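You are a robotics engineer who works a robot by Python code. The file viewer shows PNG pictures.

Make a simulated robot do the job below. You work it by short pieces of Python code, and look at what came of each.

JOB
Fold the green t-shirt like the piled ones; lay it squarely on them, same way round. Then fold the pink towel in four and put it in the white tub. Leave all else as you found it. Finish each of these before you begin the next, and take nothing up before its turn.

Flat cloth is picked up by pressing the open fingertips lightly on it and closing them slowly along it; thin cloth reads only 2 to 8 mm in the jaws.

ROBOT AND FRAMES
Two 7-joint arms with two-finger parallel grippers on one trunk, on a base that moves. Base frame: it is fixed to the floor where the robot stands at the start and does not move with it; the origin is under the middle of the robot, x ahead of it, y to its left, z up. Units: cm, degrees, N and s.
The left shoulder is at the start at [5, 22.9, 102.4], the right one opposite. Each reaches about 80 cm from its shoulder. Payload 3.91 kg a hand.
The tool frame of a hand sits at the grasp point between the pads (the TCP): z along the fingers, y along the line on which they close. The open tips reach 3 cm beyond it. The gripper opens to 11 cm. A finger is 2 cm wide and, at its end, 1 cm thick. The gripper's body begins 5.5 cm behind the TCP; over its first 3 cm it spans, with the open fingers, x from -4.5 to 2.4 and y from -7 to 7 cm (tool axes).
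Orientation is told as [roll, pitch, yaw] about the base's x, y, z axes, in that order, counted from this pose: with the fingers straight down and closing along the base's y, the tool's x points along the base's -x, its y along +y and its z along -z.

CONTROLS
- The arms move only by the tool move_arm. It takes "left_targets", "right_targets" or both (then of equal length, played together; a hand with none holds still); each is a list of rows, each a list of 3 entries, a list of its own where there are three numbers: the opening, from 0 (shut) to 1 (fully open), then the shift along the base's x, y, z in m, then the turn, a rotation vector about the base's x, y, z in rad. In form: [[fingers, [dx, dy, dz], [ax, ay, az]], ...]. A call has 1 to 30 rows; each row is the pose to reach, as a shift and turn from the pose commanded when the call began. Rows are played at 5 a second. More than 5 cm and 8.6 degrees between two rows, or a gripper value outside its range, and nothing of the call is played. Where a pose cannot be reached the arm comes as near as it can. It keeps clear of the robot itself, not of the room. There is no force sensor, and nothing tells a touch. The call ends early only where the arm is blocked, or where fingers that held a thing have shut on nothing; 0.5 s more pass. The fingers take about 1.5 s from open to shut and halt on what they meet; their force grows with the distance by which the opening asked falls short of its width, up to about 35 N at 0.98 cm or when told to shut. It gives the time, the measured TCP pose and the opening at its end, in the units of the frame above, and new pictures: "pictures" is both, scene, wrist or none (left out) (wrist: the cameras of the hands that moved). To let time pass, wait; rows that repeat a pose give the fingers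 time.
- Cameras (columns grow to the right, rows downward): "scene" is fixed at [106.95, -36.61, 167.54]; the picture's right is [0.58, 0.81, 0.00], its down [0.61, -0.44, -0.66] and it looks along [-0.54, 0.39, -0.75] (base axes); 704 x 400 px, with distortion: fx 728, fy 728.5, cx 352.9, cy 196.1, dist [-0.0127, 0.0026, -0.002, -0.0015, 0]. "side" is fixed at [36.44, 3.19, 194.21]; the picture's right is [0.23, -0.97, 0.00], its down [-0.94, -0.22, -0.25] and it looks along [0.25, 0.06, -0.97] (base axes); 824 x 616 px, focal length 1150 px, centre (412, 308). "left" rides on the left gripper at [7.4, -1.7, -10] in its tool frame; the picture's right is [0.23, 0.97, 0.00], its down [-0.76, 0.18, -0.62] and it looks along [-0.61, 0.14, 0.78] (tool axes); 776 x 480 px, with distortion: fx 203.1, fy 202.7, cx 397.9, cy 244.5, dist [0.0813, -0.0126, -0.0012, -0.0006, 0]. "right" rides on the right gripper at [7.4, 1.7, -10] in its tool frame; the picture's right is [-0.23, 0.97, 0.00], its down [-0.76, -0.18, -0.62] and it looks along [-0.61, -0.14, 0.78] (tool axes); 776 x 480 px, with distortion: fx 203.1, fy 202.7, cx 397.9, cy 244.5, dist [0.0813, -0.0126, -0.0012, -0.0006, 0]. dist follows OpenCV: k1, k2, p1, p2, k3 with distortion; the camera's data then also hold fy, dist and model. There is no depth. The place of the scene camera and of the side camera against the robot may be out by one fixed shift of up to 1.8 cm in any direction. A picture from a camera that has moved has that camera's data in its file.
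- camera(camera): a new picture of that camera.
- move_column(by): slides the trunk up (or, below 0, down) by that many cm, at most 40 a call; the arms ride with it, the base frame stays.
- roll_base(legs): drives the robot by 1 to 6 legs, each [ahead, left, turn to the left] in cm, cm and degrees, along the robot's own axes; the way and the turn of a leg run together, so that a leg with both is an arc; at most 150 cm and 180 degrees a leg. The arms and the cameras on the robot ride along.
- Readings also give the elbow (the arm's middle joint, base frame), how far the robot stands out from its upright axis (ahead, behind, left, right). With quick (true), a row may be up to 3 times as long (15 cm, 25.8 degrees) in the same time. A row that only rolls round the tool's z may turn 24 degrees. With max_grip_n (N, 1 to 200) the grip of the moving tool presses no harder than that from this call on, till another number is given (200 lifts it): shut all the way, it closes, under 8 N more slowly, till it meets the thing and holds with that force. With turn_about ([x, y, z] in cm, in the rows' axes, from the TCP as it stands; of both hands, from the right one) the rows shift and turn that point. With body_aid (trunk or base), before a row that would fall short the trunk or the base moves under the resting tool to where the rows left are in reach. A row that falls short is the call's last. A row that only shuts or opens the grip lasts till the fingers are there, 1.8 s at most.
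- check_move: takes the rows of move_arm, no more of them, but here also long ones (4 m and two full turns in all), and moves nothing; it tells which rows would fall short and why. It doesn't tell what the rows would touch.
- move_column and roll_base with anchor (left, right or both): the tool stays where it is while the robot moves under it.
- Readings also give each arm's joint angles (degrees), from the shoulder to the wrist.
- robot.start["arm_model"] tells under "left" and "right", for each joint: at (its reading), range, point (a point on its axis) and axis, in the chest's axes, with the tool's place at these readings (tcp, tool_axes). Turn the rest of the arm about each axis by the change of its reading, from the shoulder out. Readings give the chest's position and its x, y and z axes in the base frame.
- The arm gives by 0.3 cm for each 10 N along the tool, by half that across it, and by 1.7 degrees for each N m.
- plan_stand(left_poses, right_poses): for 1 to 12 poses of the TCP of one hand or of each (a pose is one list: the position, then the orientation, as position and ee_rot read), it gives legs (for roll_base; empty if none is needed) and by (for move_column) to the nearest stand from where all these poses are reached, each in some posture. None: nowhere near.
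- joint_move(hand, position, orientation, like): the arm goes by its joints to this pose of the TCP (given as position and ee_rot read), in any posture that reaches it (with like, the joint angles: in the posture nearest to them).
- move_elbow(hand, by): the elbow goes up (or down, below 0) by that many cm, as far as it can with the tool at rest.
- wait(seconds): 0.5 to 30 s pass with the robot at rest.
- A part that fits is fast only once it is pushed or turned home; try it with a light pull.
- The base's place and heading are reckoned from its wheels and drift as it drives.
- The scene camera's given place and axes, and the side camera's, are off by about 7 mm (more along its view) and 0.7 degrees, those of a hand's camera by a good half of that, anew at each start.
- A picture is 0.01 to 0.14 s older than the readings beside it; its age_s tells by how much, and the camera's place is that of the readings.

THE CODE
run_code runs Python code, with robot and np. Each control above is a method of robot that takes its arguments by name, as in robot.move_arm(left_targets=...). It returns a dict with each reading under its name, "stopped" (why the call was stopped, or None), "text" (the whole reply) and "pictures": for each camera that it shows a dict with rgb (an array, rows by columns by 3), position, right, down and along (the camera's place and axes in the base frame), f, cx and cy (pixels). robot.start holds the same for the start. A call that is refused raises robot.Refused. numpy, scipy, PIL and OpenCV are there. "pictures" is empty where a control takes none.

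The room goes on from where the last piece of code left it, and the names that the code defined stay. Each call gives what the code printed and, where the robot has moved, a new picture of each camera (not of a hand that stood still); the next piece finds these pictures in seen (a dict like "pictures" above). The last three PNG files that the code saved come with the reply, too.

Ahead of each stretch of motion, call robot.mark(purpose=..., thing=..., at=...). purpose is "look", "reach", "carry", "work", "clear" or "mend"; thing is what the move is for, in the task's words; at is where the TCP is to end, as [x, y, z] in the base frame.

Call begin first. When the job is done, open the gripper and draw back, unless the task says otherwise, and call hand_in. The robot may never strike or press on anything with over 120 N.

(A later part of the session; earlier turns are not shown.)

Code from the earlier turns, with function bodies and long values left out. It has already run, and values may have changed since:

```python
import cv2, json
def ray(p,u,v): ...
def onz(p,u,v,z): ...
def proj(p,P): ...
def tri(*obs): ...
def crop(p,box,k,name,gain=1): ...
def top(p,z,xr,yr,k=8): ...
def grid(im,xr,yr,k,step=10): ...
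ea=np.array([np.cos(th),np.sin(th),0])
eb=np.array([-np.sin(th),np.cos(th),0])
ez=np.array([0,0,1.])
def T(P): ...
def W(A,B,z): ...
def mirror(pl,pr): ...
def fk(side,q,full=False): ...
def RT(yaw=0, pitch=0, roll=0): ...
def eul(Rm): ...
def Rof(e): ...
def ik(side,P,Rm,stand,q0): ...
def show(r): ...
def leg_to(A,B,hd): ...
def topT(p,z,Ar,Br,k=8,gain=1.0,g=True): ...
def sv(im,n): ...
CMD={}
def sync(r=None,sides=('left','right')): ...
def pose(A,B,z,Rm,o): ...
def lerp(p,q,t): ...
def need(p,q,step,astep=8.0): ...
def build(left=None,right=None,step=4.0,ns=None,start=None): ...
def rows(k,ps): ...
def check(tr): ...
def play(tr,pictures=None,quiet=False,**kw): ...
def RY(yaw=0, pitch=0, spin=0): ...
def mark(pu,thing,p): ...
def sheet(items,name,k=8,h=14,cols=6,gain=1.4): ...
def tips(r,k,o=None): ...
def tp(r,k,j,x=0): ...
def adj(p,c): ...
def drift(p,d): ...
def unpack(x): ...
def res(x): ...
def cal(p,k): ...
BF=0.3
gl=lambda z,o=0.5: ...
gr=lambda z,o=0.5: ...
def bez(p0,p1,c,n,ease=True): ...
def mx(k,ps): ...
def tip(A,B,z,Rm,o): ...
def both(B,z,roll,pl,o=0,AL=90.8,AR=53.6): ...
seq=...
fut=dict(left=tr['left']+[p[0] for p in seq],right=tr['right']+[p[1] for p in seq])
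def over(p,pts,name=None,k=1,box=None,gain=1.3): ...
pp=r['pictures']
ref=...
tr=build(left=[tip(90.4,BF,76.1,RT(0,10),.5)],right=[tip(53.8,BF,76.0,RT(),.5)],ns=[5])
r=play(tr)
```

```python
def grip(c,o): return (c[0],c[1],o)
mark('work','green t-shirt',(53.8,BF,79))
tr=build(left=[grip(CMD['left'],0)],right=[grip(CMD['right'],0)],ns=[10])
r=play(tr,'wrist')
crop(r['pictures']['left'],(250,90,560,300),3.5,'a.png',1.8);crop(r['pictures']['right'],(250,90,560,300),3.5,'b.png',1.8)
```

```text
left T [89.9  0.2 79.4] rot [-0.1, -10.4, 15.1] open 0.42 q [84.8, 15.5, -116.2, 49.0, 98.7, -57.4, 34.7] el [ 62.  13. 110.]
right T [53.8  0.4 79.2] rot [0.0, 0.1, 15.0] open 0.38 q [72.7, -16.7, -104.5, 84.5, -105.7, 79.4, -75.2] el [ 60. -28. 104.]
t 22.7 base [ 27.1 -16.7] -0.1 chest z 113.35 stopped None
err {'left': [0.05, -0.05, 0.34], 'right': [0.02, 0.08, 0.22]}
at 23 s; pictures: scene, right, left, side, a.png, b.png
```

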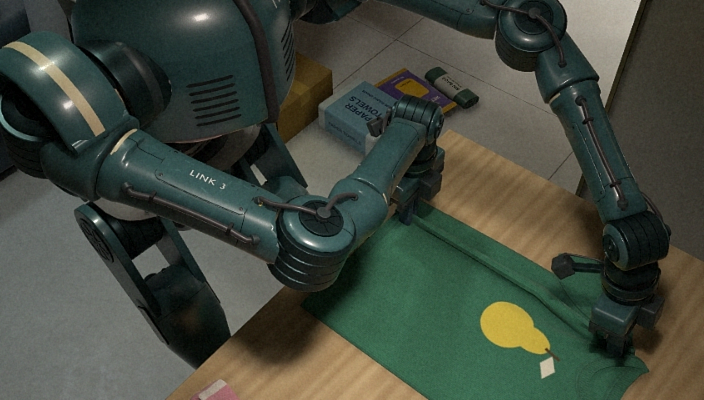

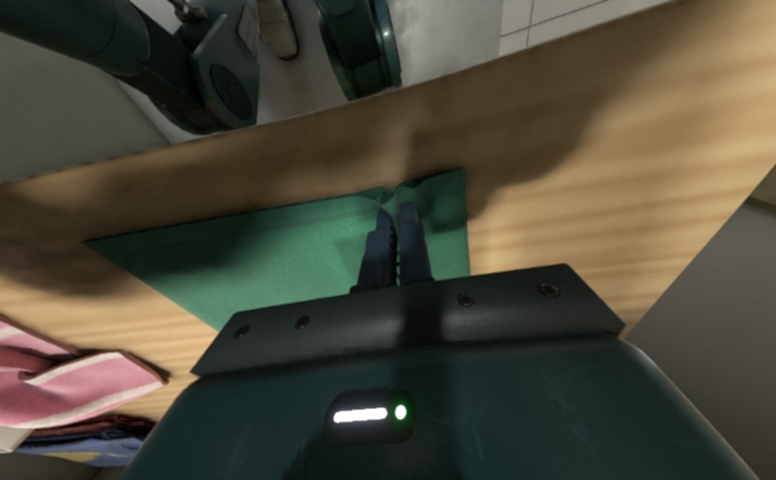

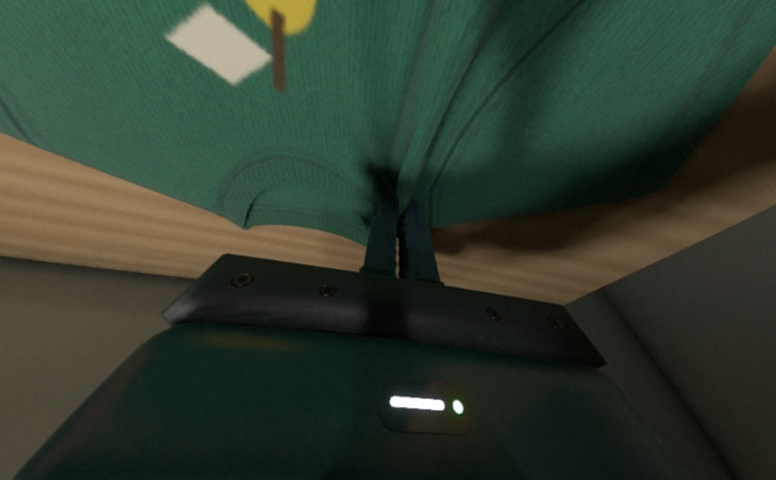

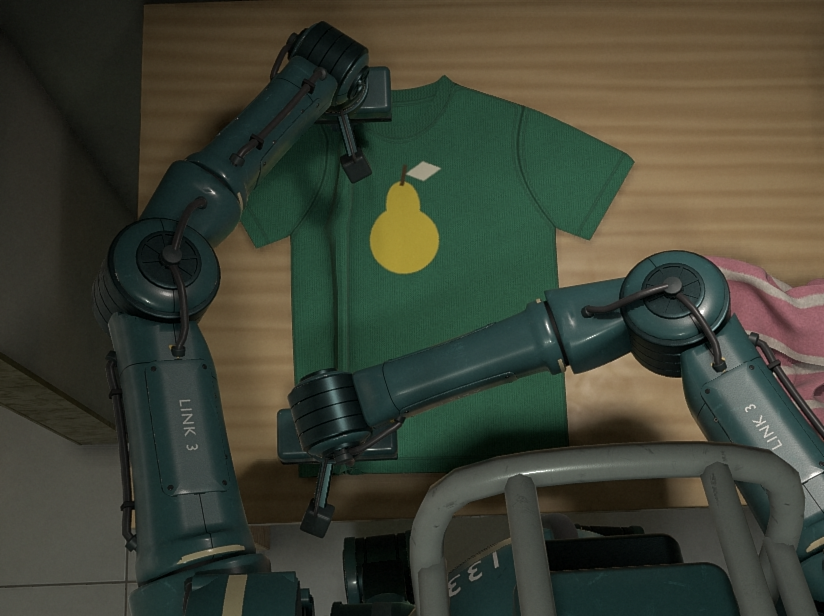

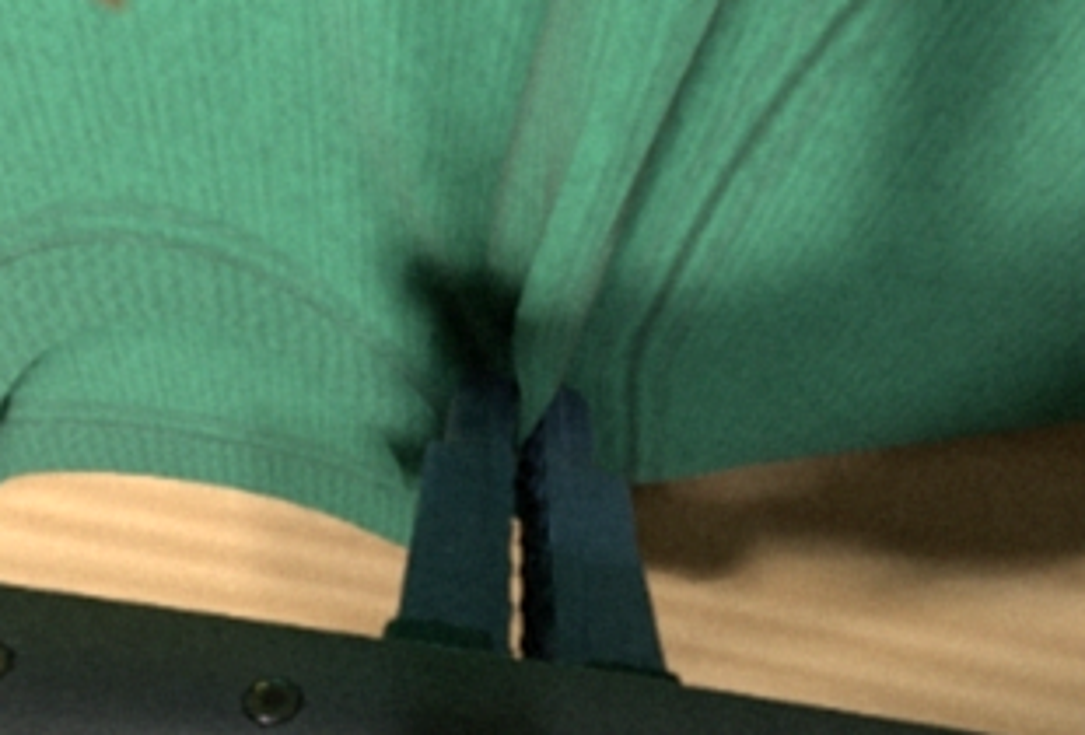

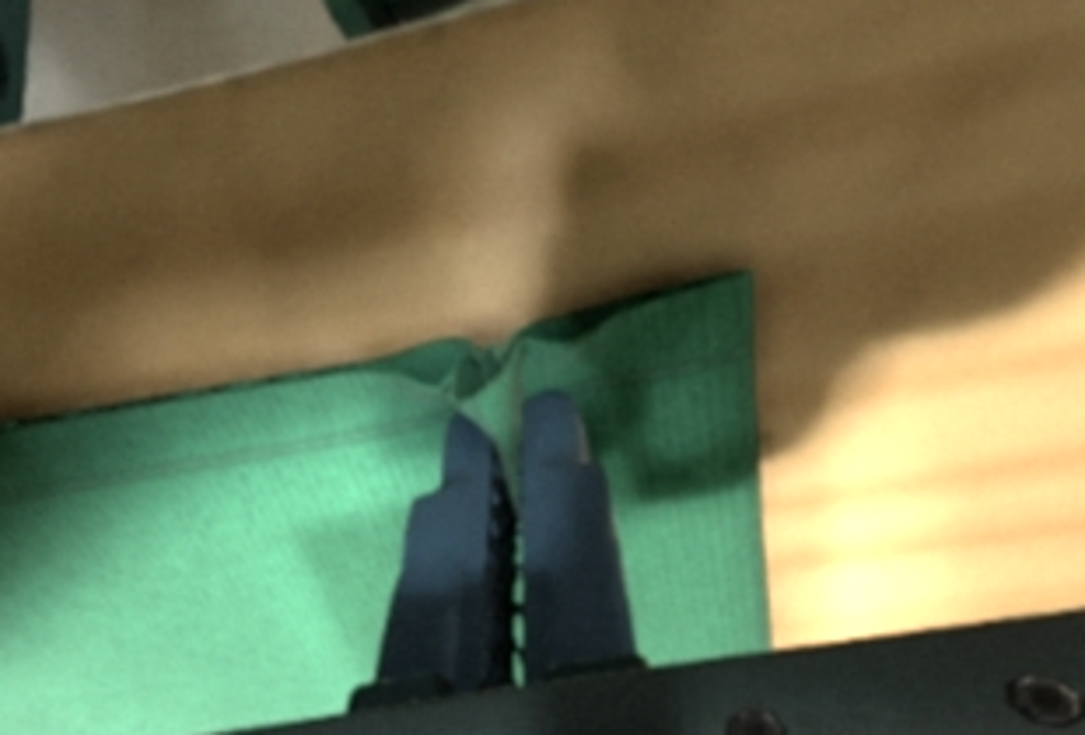

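```python
def both(B,z,roll,pl,o=0,AL=90.5,AR=53.6): return tip(AL,B,z,RT(0,pl,roll),o),tip(AR,B,z,RT(0,0,roll),o)
def two(seq,**kw): return build(left=[p[0] for p in seq],right=[p[1] for p in seq],**kw)
mark('work','green t-shirt',(53.6,-10,113))
r=play(two([both(0.3,79,0,10),both(-3,92,0,13)],step=[1.5,2.5]),'wrist')
crop(r['pictures']['right'],(150,60,620,330),2.5,'b.png',1.8)
```

```text
left T [89.8 -3.  95. ] rot [0.1, -12.8, 15.0] open 0.42 q [101.6, 17.5, -113.3, 61.0, 100.9, -68.9, 41.7] el [ 61.  14. 119.]
right T [53.6 -3.  95. ] rot [0.0, 0.2, 14.9] open 0.38 q [87.5, -10.1, -87.3, 99.9, -91.6, 93.4, -70.0] el [ 62. -32. 112.]
t 25.1 base [ 27.1 -16.7] -0.1 chest z 113.5 stopped None
err {'left': [-0.01, -0.03, 0.04], 'right': [-0.0, -0.04, 0.02]}
at 26 s; pictures: scene, right, left, side, b.png
```

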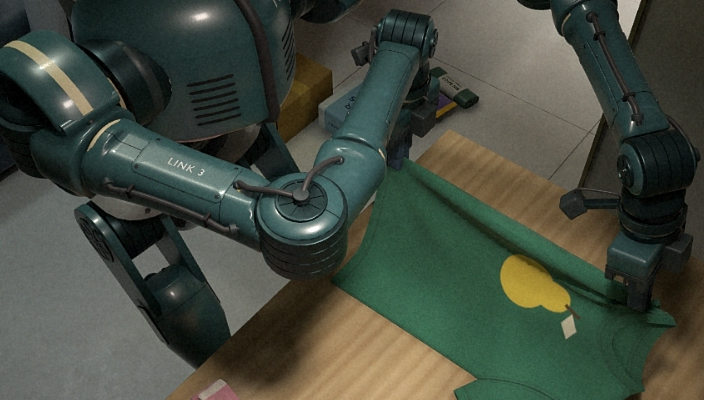

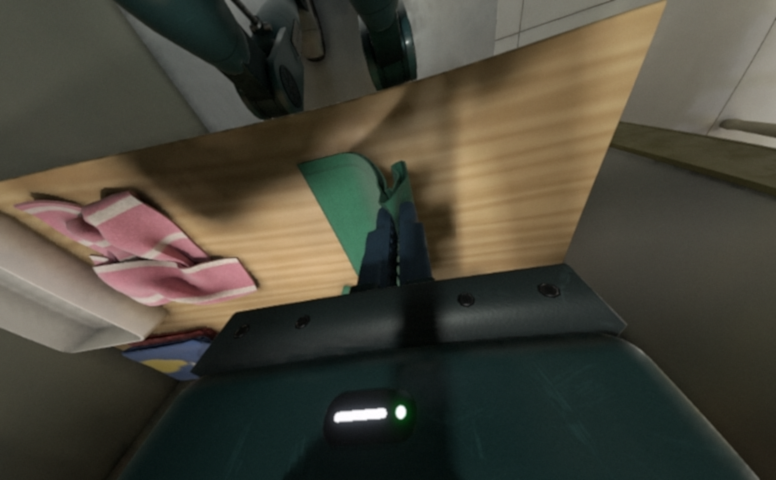

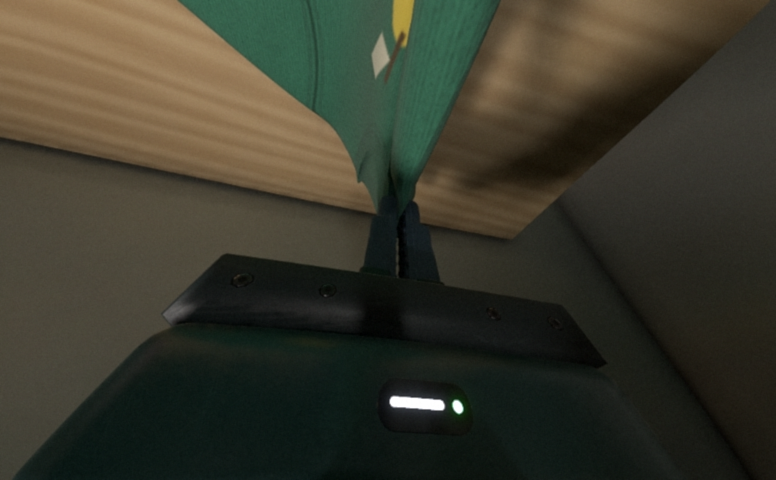

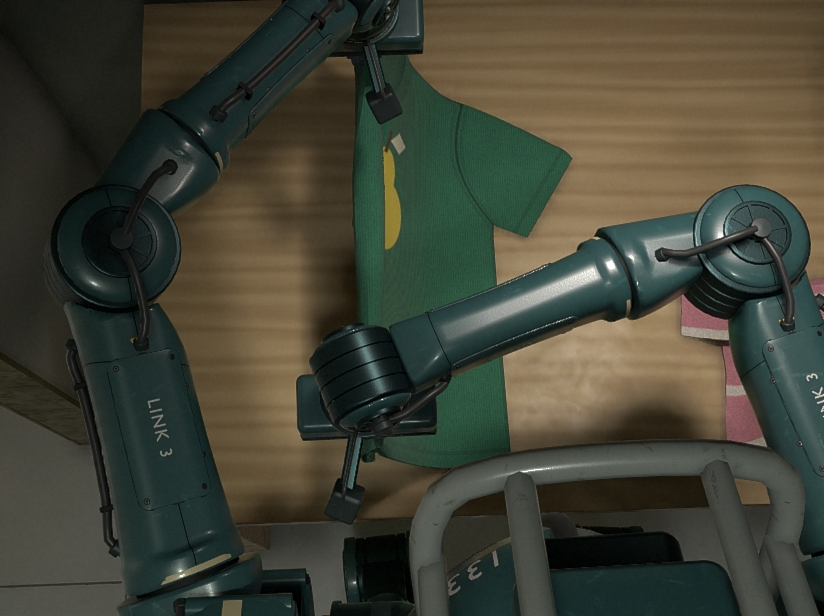

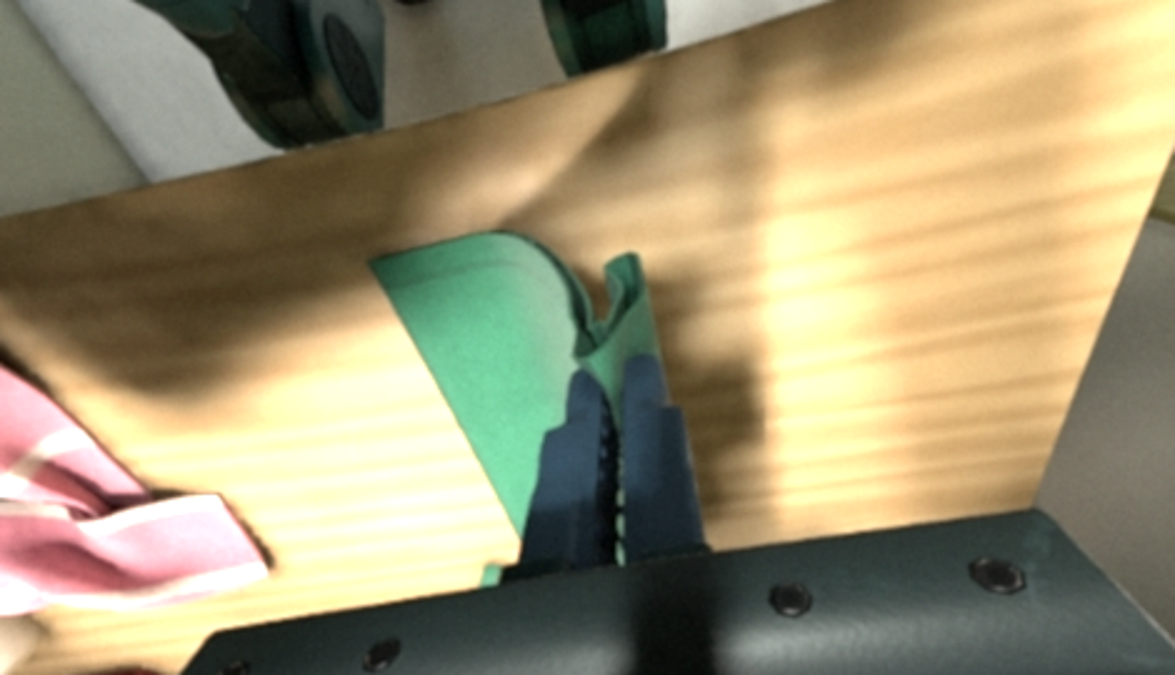

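```python
r=play(two([both(-10,111,0,18,AL=90.7)],step=2.5),'wrist')
crop(r['pictures']['right'],(150,60,620,330),2.5,'b.png',1.8)
```

```text
left T [ 89.8 -10.1 113.9] rot [0.0, -17.7, 15.0] open 0.42 q [116.0, 4.7, -106.5, 45.3, 107.1, -84.9, 38.7] el [ 60.   7. 126.]
right T [ 53.6 -10.  114. ] rot [-0.1, -0.2, 15.0] open 0.38 q [115.5, 2.7, -74.6, 102.2, -61.4, 99.4, -74.6] el [ 60. -39. 127.]
t 28.1 base [ 27.1 -16.7] -0.1 chest z 113.41 stopped None
err {'left': [0.04, -0.05, 0.02], 'right': [0.01, 0.01, 0.03]}
at 29 s; pictures: scene, right, left, side, b.png
```

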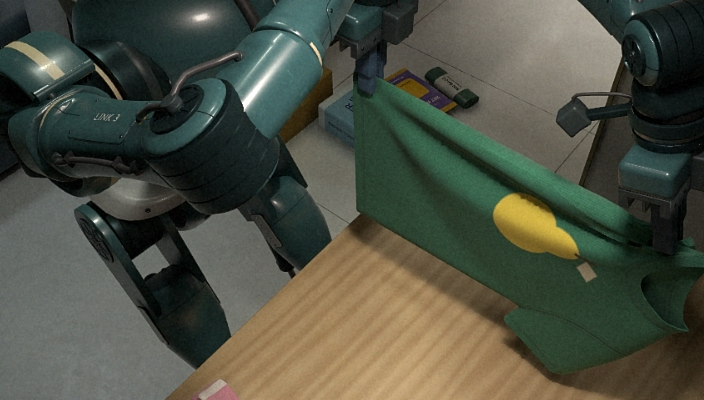

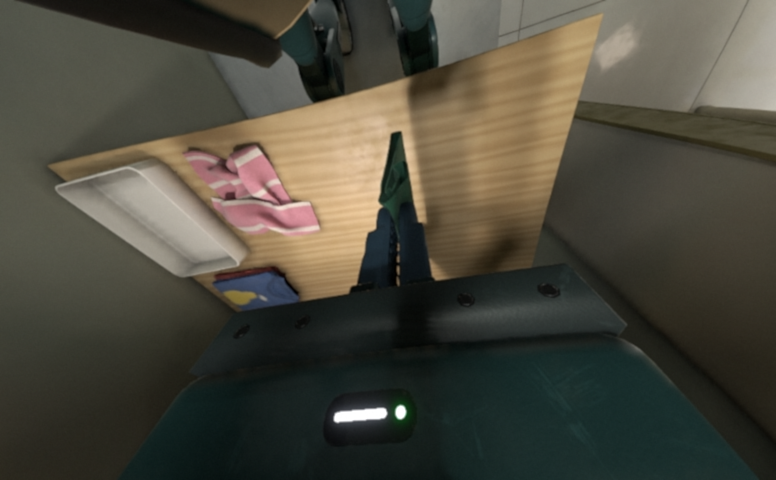

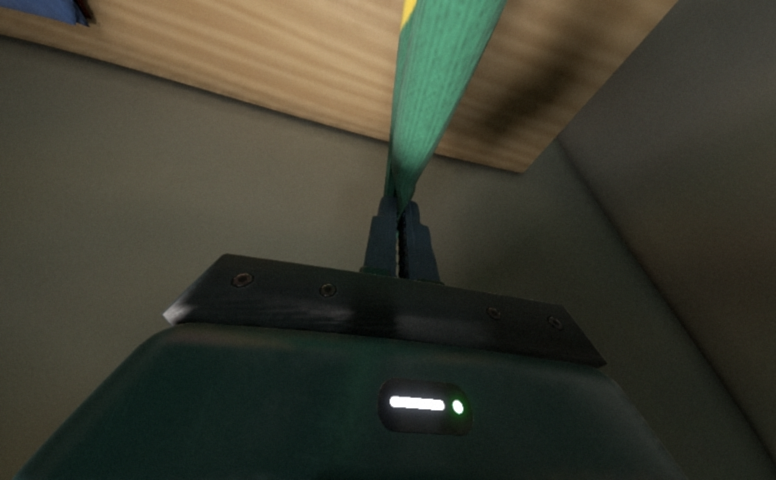

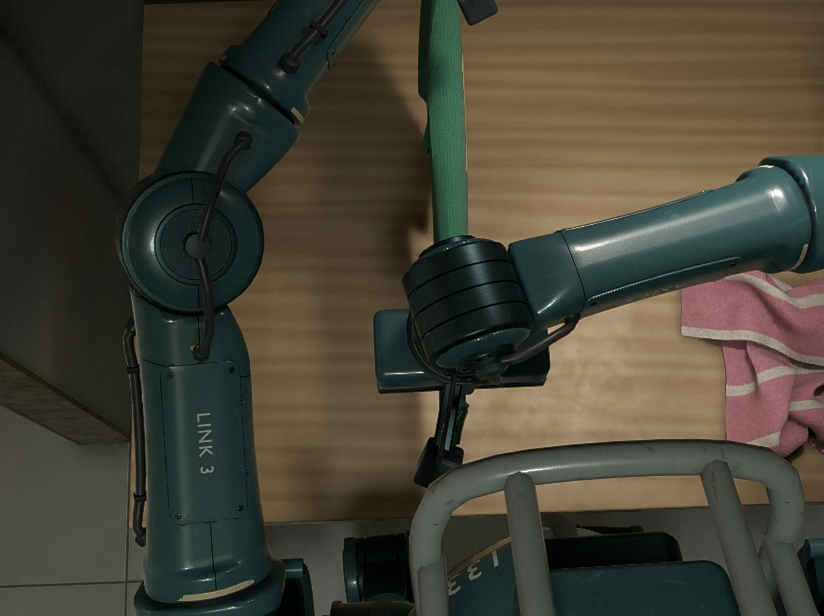

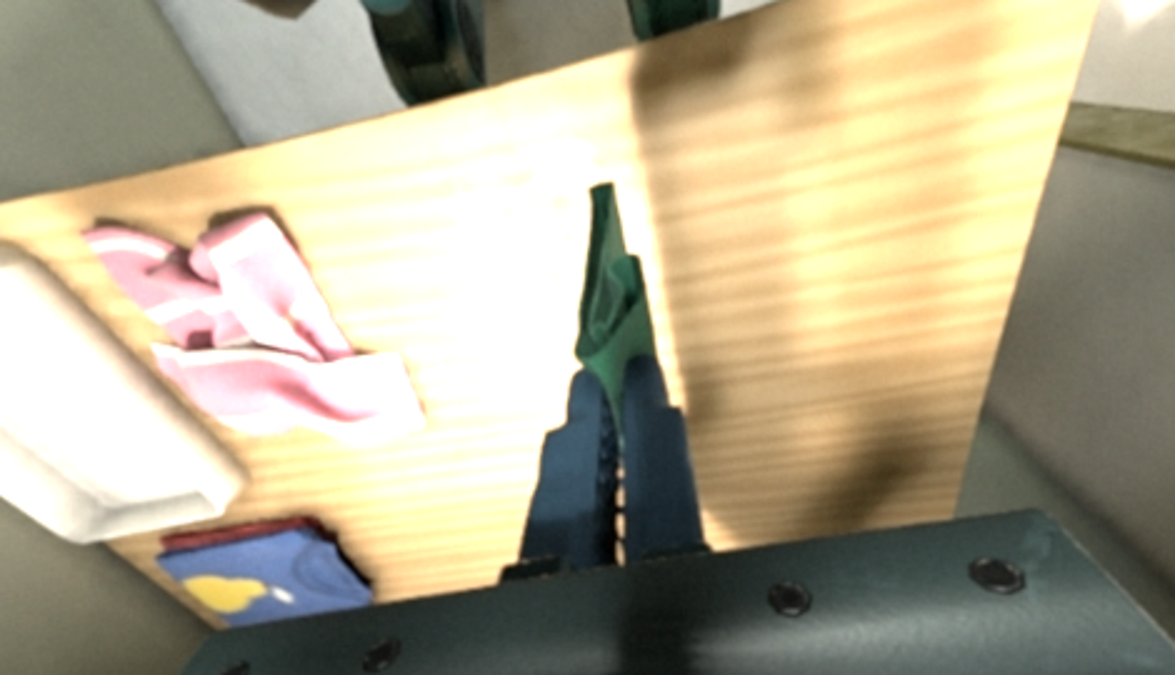

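```python
P4=dict(seen)
def planeB(p,Bv,Ar,Zr,k=16,gain=1.6):
    As=np.arange(Ar[0],Ar[1],1/k); Zs=np.arange(Zr[1],Zr[0],-1/k); Z,A=np.meshgrid(Zs,As,indexing='ij')
    Pw=A.ravel()[:,None]*ea+Bv*eb+Z.ravel()[:,None]*ez
    uv=proj(p,Pw).reshape(A.shape+(2,)).astype(np.float32)
    im=np.clip(cv2.remap(p['rgb'],uv[...,0],uv[...,1],cv2.INTER_CUBIC)*float(gain),0,255).astype(np.uint8)
    for z in range(int(Zr[0]),int(Zr[1])+1,5):
        cv2.putText(im,str(z),(2,int((Zr[1]-z)*k)+4),0,.4,(0,255,255),1)
        for a in range(int(Ar[0]),int(Ar[1])+1,5): cv2.drawMarker(im,(int((a-Ar[0])*k),int((Zr[1]-z)*k)),(0,255,255),cv2.MARKER_CROSS,5,1)
    for a in range(int(Ar[0]),int(Ar[1])+1,5): cv2.putText(im,str(a),(int((a-Ar[0])*k)-6,12),0,.4,(0,255,255),1)
    return im
scc=cal(P4['scene'],'scene')
sv(planeB(scc,-10,(45,100),(70,120),20),'a.png')
X,e=tri((scc,357,211),(cal(P4['right'],'right'),396,132)); print('hem corner',T(X),e)
```

```text
hem corner [ 51.92789977 -10.29864679  87.52      ] [0.37, 0.37]
at 29 s; pictures: a.png
```

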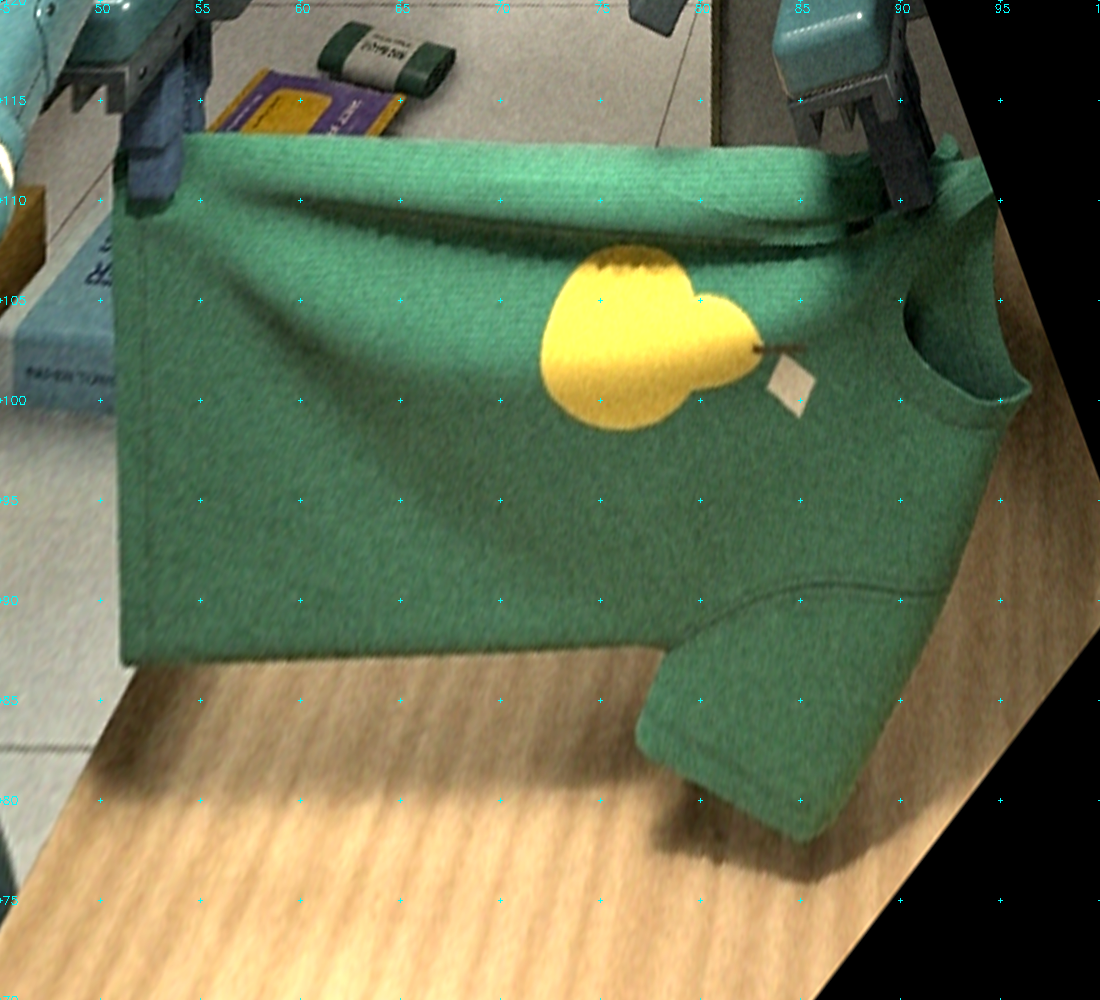

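```python
tr=two([both(-21.5,100,-14,20,AL=90.7),both(-30,91.5,-26,22,AL=90.7)],step=1.8)
rr=robot.check_move(**{k+'_targets':rows(k,v) for k,v in tr.items()}); print(rr['text'])
if 'every row is in reach' in rr['text']:
    mark('work','green t-shirt',tr['right'][-1][0])
    r=play(tr,'wrist')
    crop(r['pictures']['right'],(150,60,620,330),2.5,'b.png',1.5)
```

```text
every row is in reach
left T [ 89.6 -28.8  94. ] rot [-27.7, -19.8, 25.1] open 0.42 q [93.2, -7.3, -107.0, 45.8, 101.4, -46.5, 58.0] el [ 62.   1. 115.]
right T [ 53.6 -28.7  94.2] rot [-25.9, -0.1, 15.1] open 0.38 q [104.1, 20.3, -106.5, 131.3, -79.4, 97.3, -72.1] el [ 61. -48. 120.]
t 33.0 base [ 27.1 -16.7] -0.1 chest z 113.46 stopped None
err {'left': [0.0, -0.05, -0.03], 'right': [0.03, -0.04, 0.0]}
at 33 s; pictures: scene, right, left, side, b.png
```

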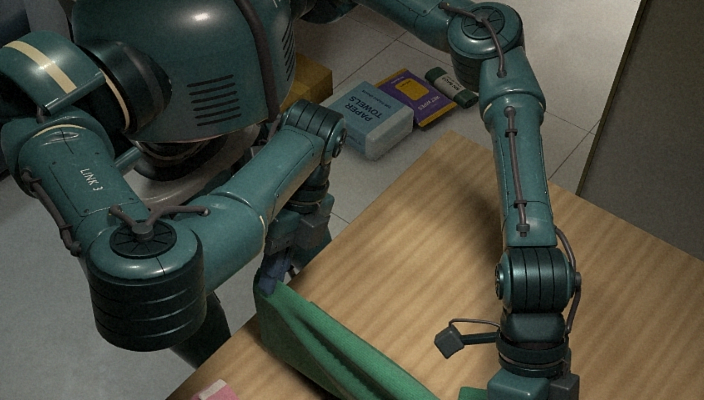

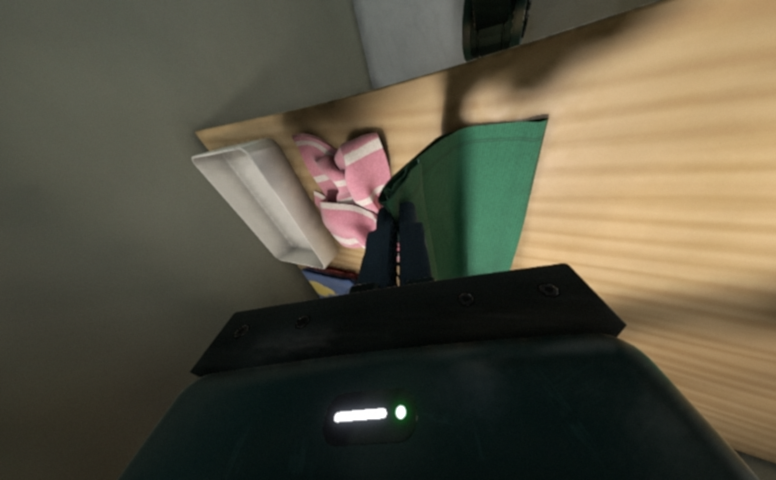

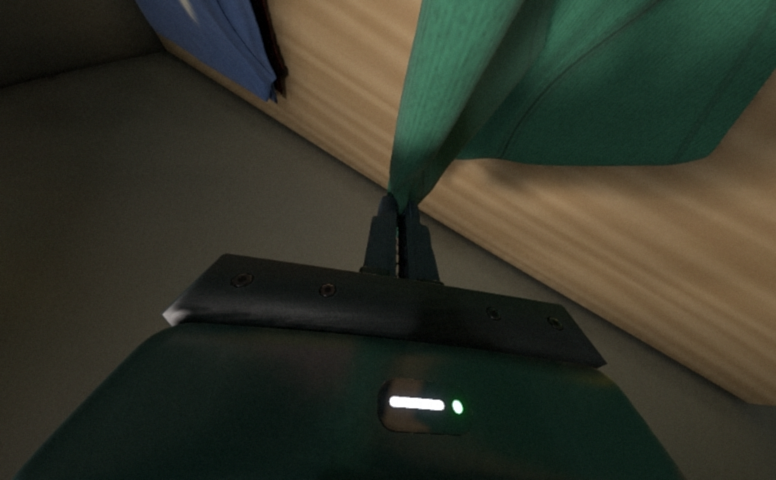

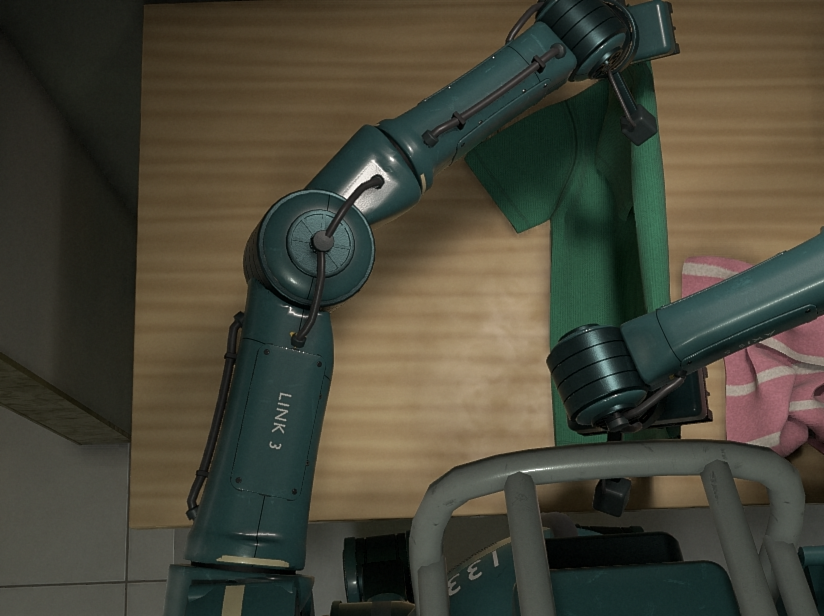

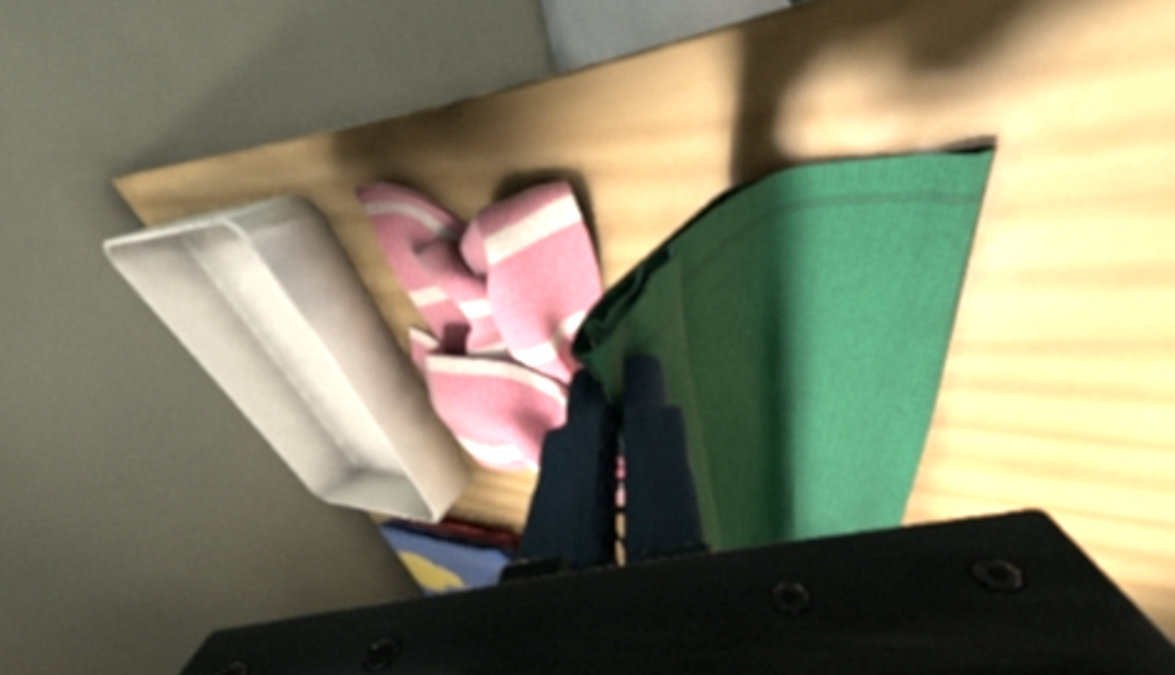

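```python
P5=dict(seen); sdc=cal(P5['side'],'side')
for u,v in[(550,222),(551,300),(555,440),(465,157),(519,232)]: print(T(onz(sdc,u,v,76.4)).round(1))
rc=cal(P5['right'],'right')
for u,v in[(547,119),(511,268),(470,126)]: print('R',T(onz(rc,u,v,76.5)).round(1))
sv(topT(sdc,76.4,(45,100),(-40,5),18,1.5),'a.png')
```

```text
[ 77.7 -22.6  76.4]
[ 68.8 -22.1  76.4]
[ 53.7 -21.5  76.4]
[ 85.7 -13.6  76.4]
[ 76.7 -19.1  76.4]
R [ 52.1 -21.1  76.5]
R [ 72.3 -21.7  76.5]
R [ 51.6 -27.9  76.5]
at 33 s; pictures: a.png
```

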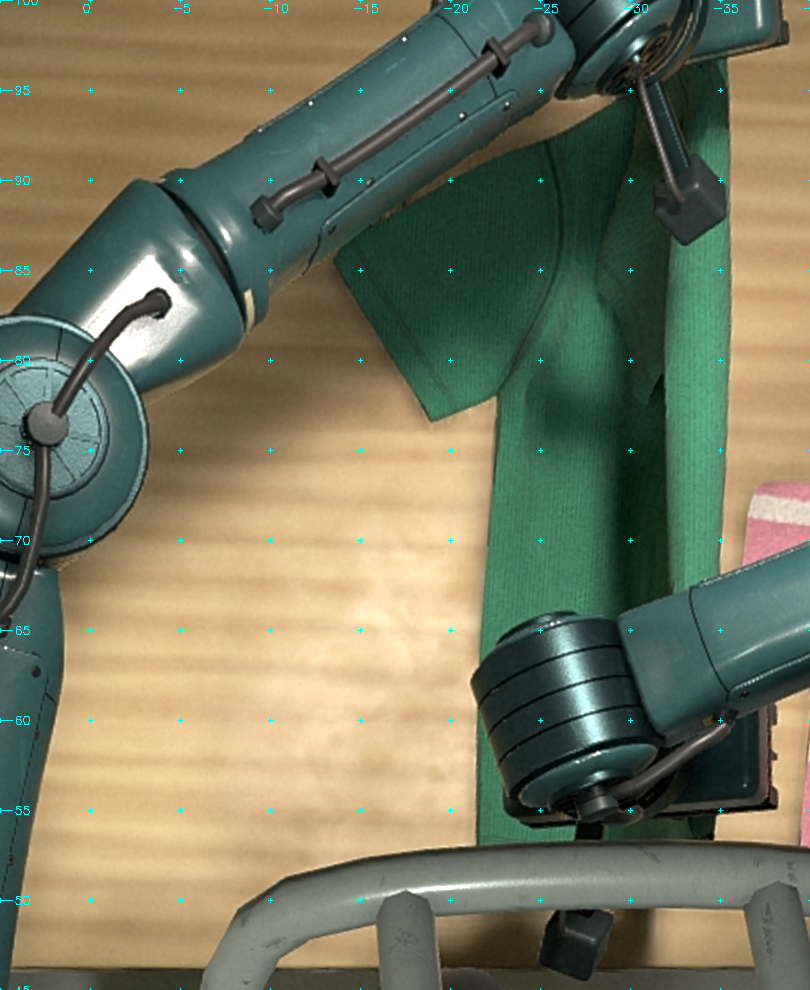

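```python
def both2(BL,BR,z,roll,pl,o=0,AL=90.8,AR=53.7): return tip(AL,BL,z,RT(0,pl,roll),o),tip(AR,BR,z,RT(0,0,roll),o)
tr=two([both2(-22,-21.3,84,-30,18),both2(-17.8,-16.8,80.2,-33,15)],step=1.6)
mark('work','green t-shirt',(53.7,-11.6,80))
r=play(tr,'wrist')
crop(r['pictures']['right'],(150,60,620,330),2.5,'b.png',1.5)
```

```text
left T [ 90.1 -16.2  82.6] rot [-34.0, -12.6, 23.3] open 0.38 q [78.4, 11.5, -100.2, 50.6, 109.8, -41.4, 33.0] el [ 62.  11. 107.]
right T [ 53.7 -15.2  82.7] rot [-33.0, 0.1, 15.0] open 0.38 q [87.3, -12.1, -115.1, 97.2, -84.6, 97.1, -70.5] el [ 62. -31. 111.]
t 36.3 base [ 27.1 -16.7] -0.1 chest z 113.27 stopped None
err {'left': [0.05, 0.03, 0.01], 'right': [-0.05, -0.0, 0.01]}
at 37 s; pictures: scene, right, left, side, b.png
```

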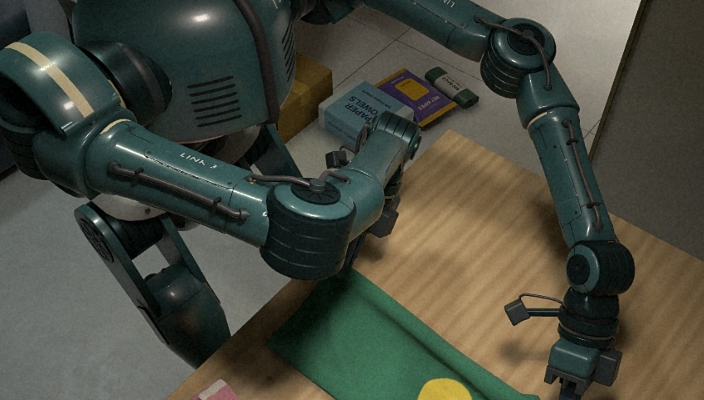

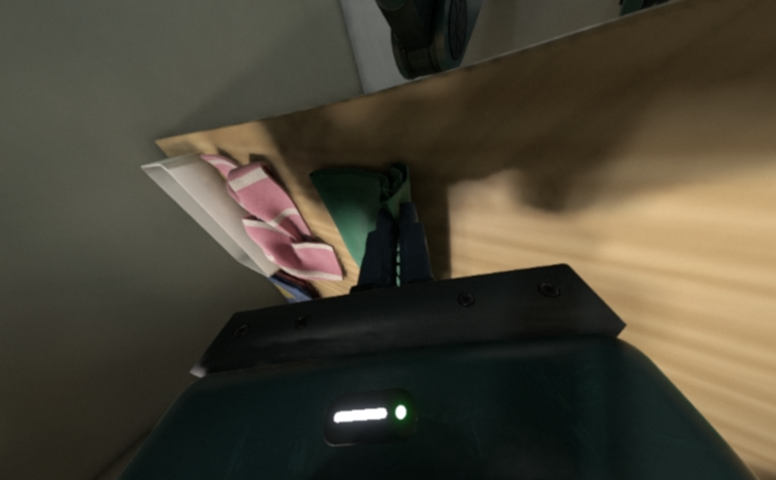

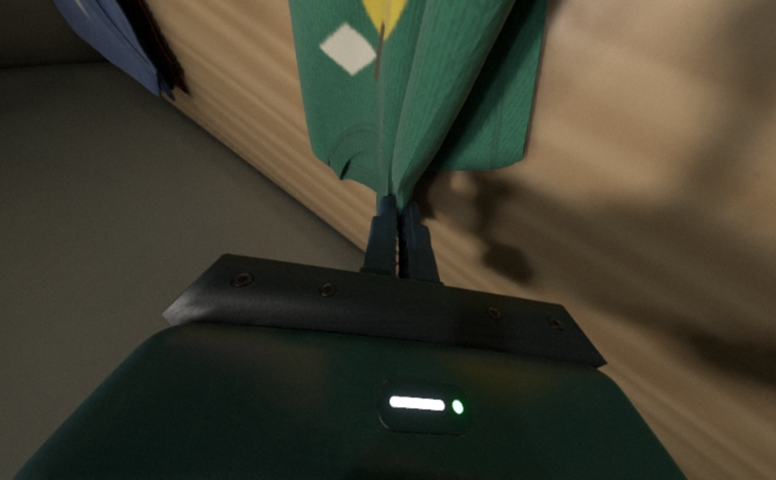

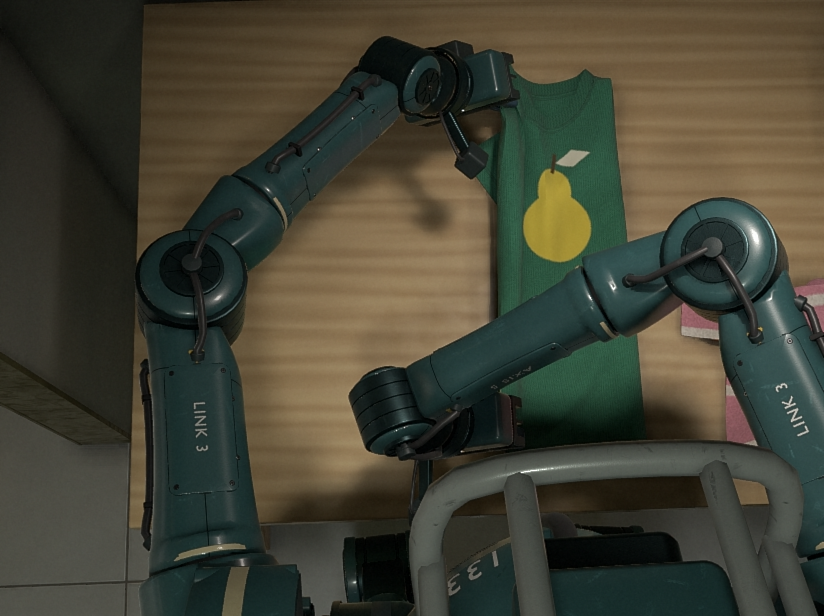

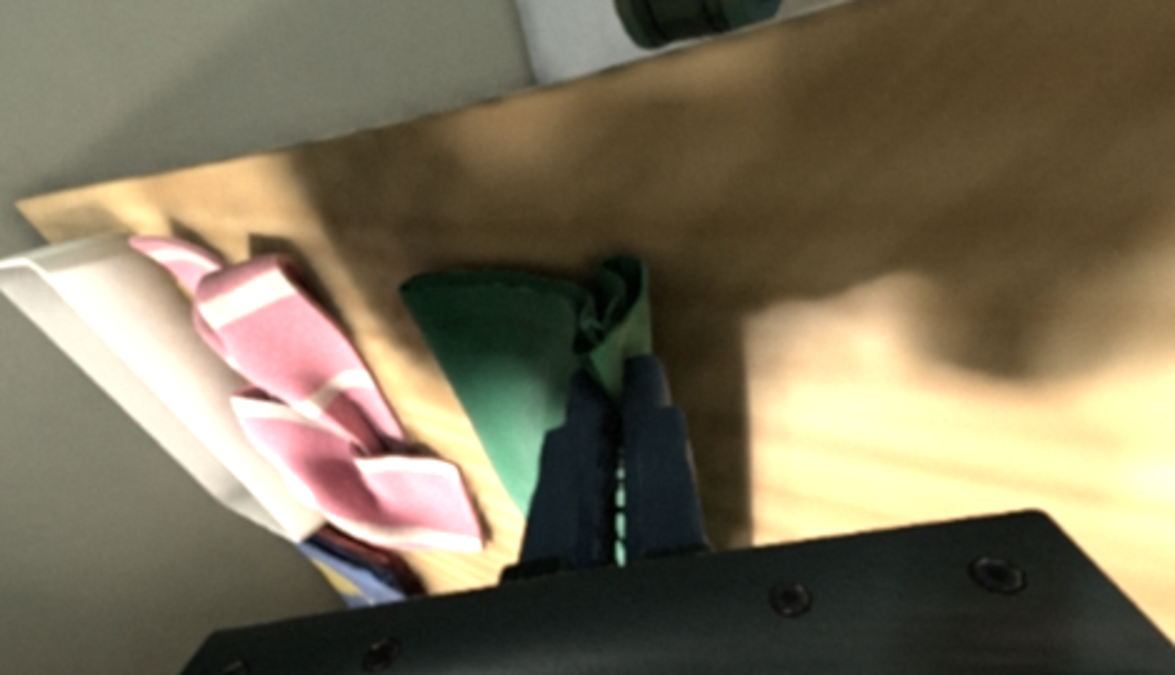

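```python
P6=dict(seen); sdc=cal(P6['side'],'side')
for u,v in[(611,80),(622,180),(632,260),(640,380),(645,435),(586,69),(553,170),(557,262),(523,228),(591,228)]: print(T(onz(sdc,u,v,77.3)).round(1))
scc=cal(P6['scene'],'scene')
for u,v in[(267,343),(300,372),(335,398)]: print('sc',T(onz(scc,u,v,77.0)).round(1))
sv(topT(sdc,77.3,(45,100),(-40,5),18,1.5),'a.png')
```

```text
[ 94.  -30.5  77.3]
[ 82.  -30.7  77.3]
[ 72.7 -31.1  77.3]
[ 59.5 -30.8  77.3]
[ 53.7 -30.8  77.3]
[ 95.5 -27.8  77.3]
[ 83.4 -23.2  77.3]
[ 72.8 -22.9  77.3]
[ 76.8 -19.5  77.3]
[ 76.5 -26.9  77.3]
sc [ 51.5 -30.8  77. ]
sc [ 58.2 -31.2  77. ]
sc [ 64.4 -31.1  77. ]
at 37 s; pictures: a.png
```

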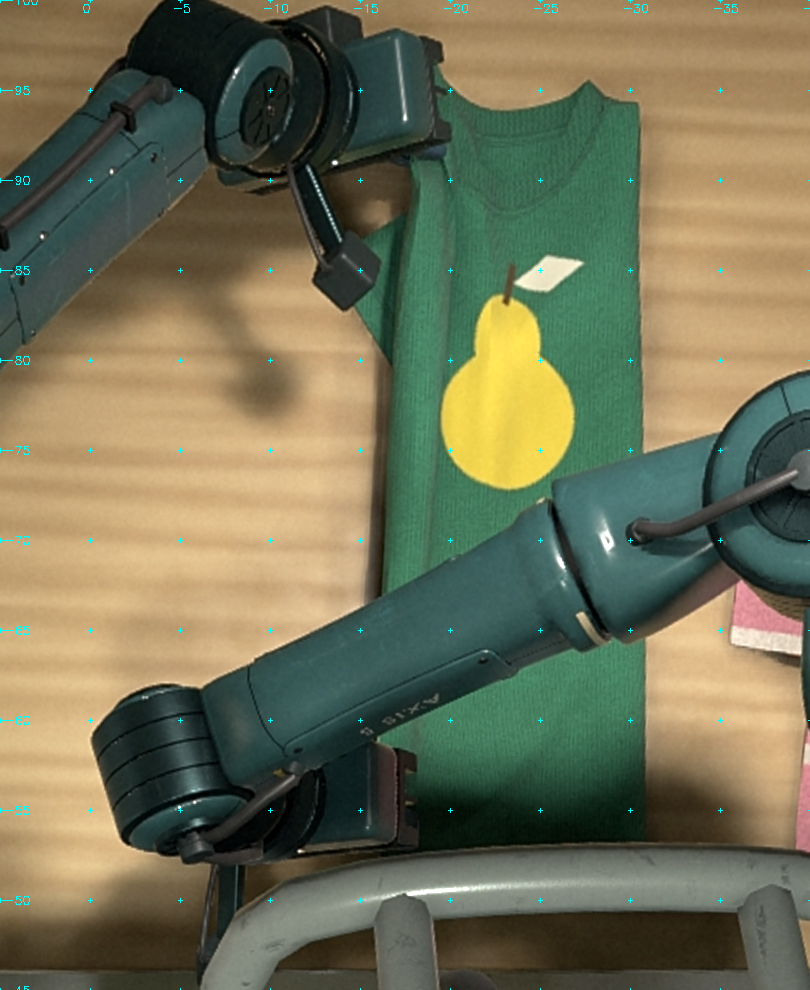

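```python
tr=two([both2(-14.5,-14.0,78.0,-42,13)],step=1.2)
last=(tr['left'][-1],tr['right'][-1])
def back(c,d,o,up=0): return (c[0]-d*T(c[1][:,2])+np.array([0,0,up]),c[1],o)
rel=build(left=[grip(last[0],.16),back(last[0],4.5,.2)],right=[grip(last[1],.16),back(last[1],4.5,.2)],step=1.5,start=dict(left=last[0],right=last[1]))
check({k:tr[k]+rel[k] for k in tr})
```

```text
8 rows; right hand would fall short: row 8 (row 8: joint 2, 6 at its end (1 is at the shoulder); short by 0.5 cm and 0.0 degrees; no clear posture reaches the last pose from here; it does with the base 0.0 cm ahead and 10.0 to the left; it does with the tool turned by [-3.0, 11.0, -10.0] degrees about the base axes; with body_aid the robot looks for a place from which the rows are in reach)
at 37 s; pictures: scene, side
```

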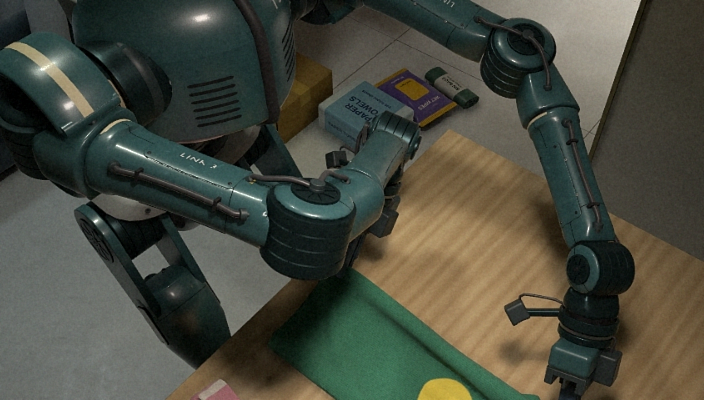

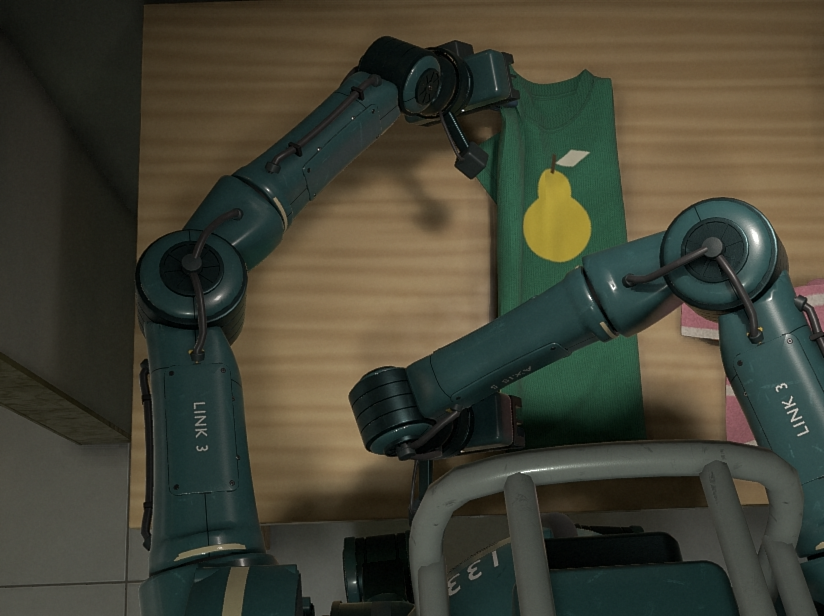

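```python
r=play(tr,'wrist')
sdc=cal(robot.camera(camera='side')['pictures']['side'],'side')
sv(topT(sdc,77.3,(45,100),(-40,5),18,1.5),'a.png')
crop(r['pictures']['right'],(250,100,500,260),4.5,'b.png',2)
```

```text
left T [ 90.1 -12.5  80.2] rot [-42.9, -9.7, 23.8] open 0.38 q [69.9, 15.9, -89.1, 45.8, 118.3, -44.1, 14.6] el [ 60.  13. 103.]
right T [ 53.7 -12.   80.2] rot [-42.2, 0.0, 14.8] open 0.38 q [81.5, -23.5, -119.9, 79.6, -82.3, 103.4, -75.2] el [ 59. -25. 108.]
t 37.9 base [ 27.1 -16.7] -0.1 chest z 113.27 stopped None
err {'left': [0.01, 0.03, -0.02], 'right': [0.01, -0.01, 0.01]}
at 38 s; pictures: scene, right, left, side, a.png, b.png
```

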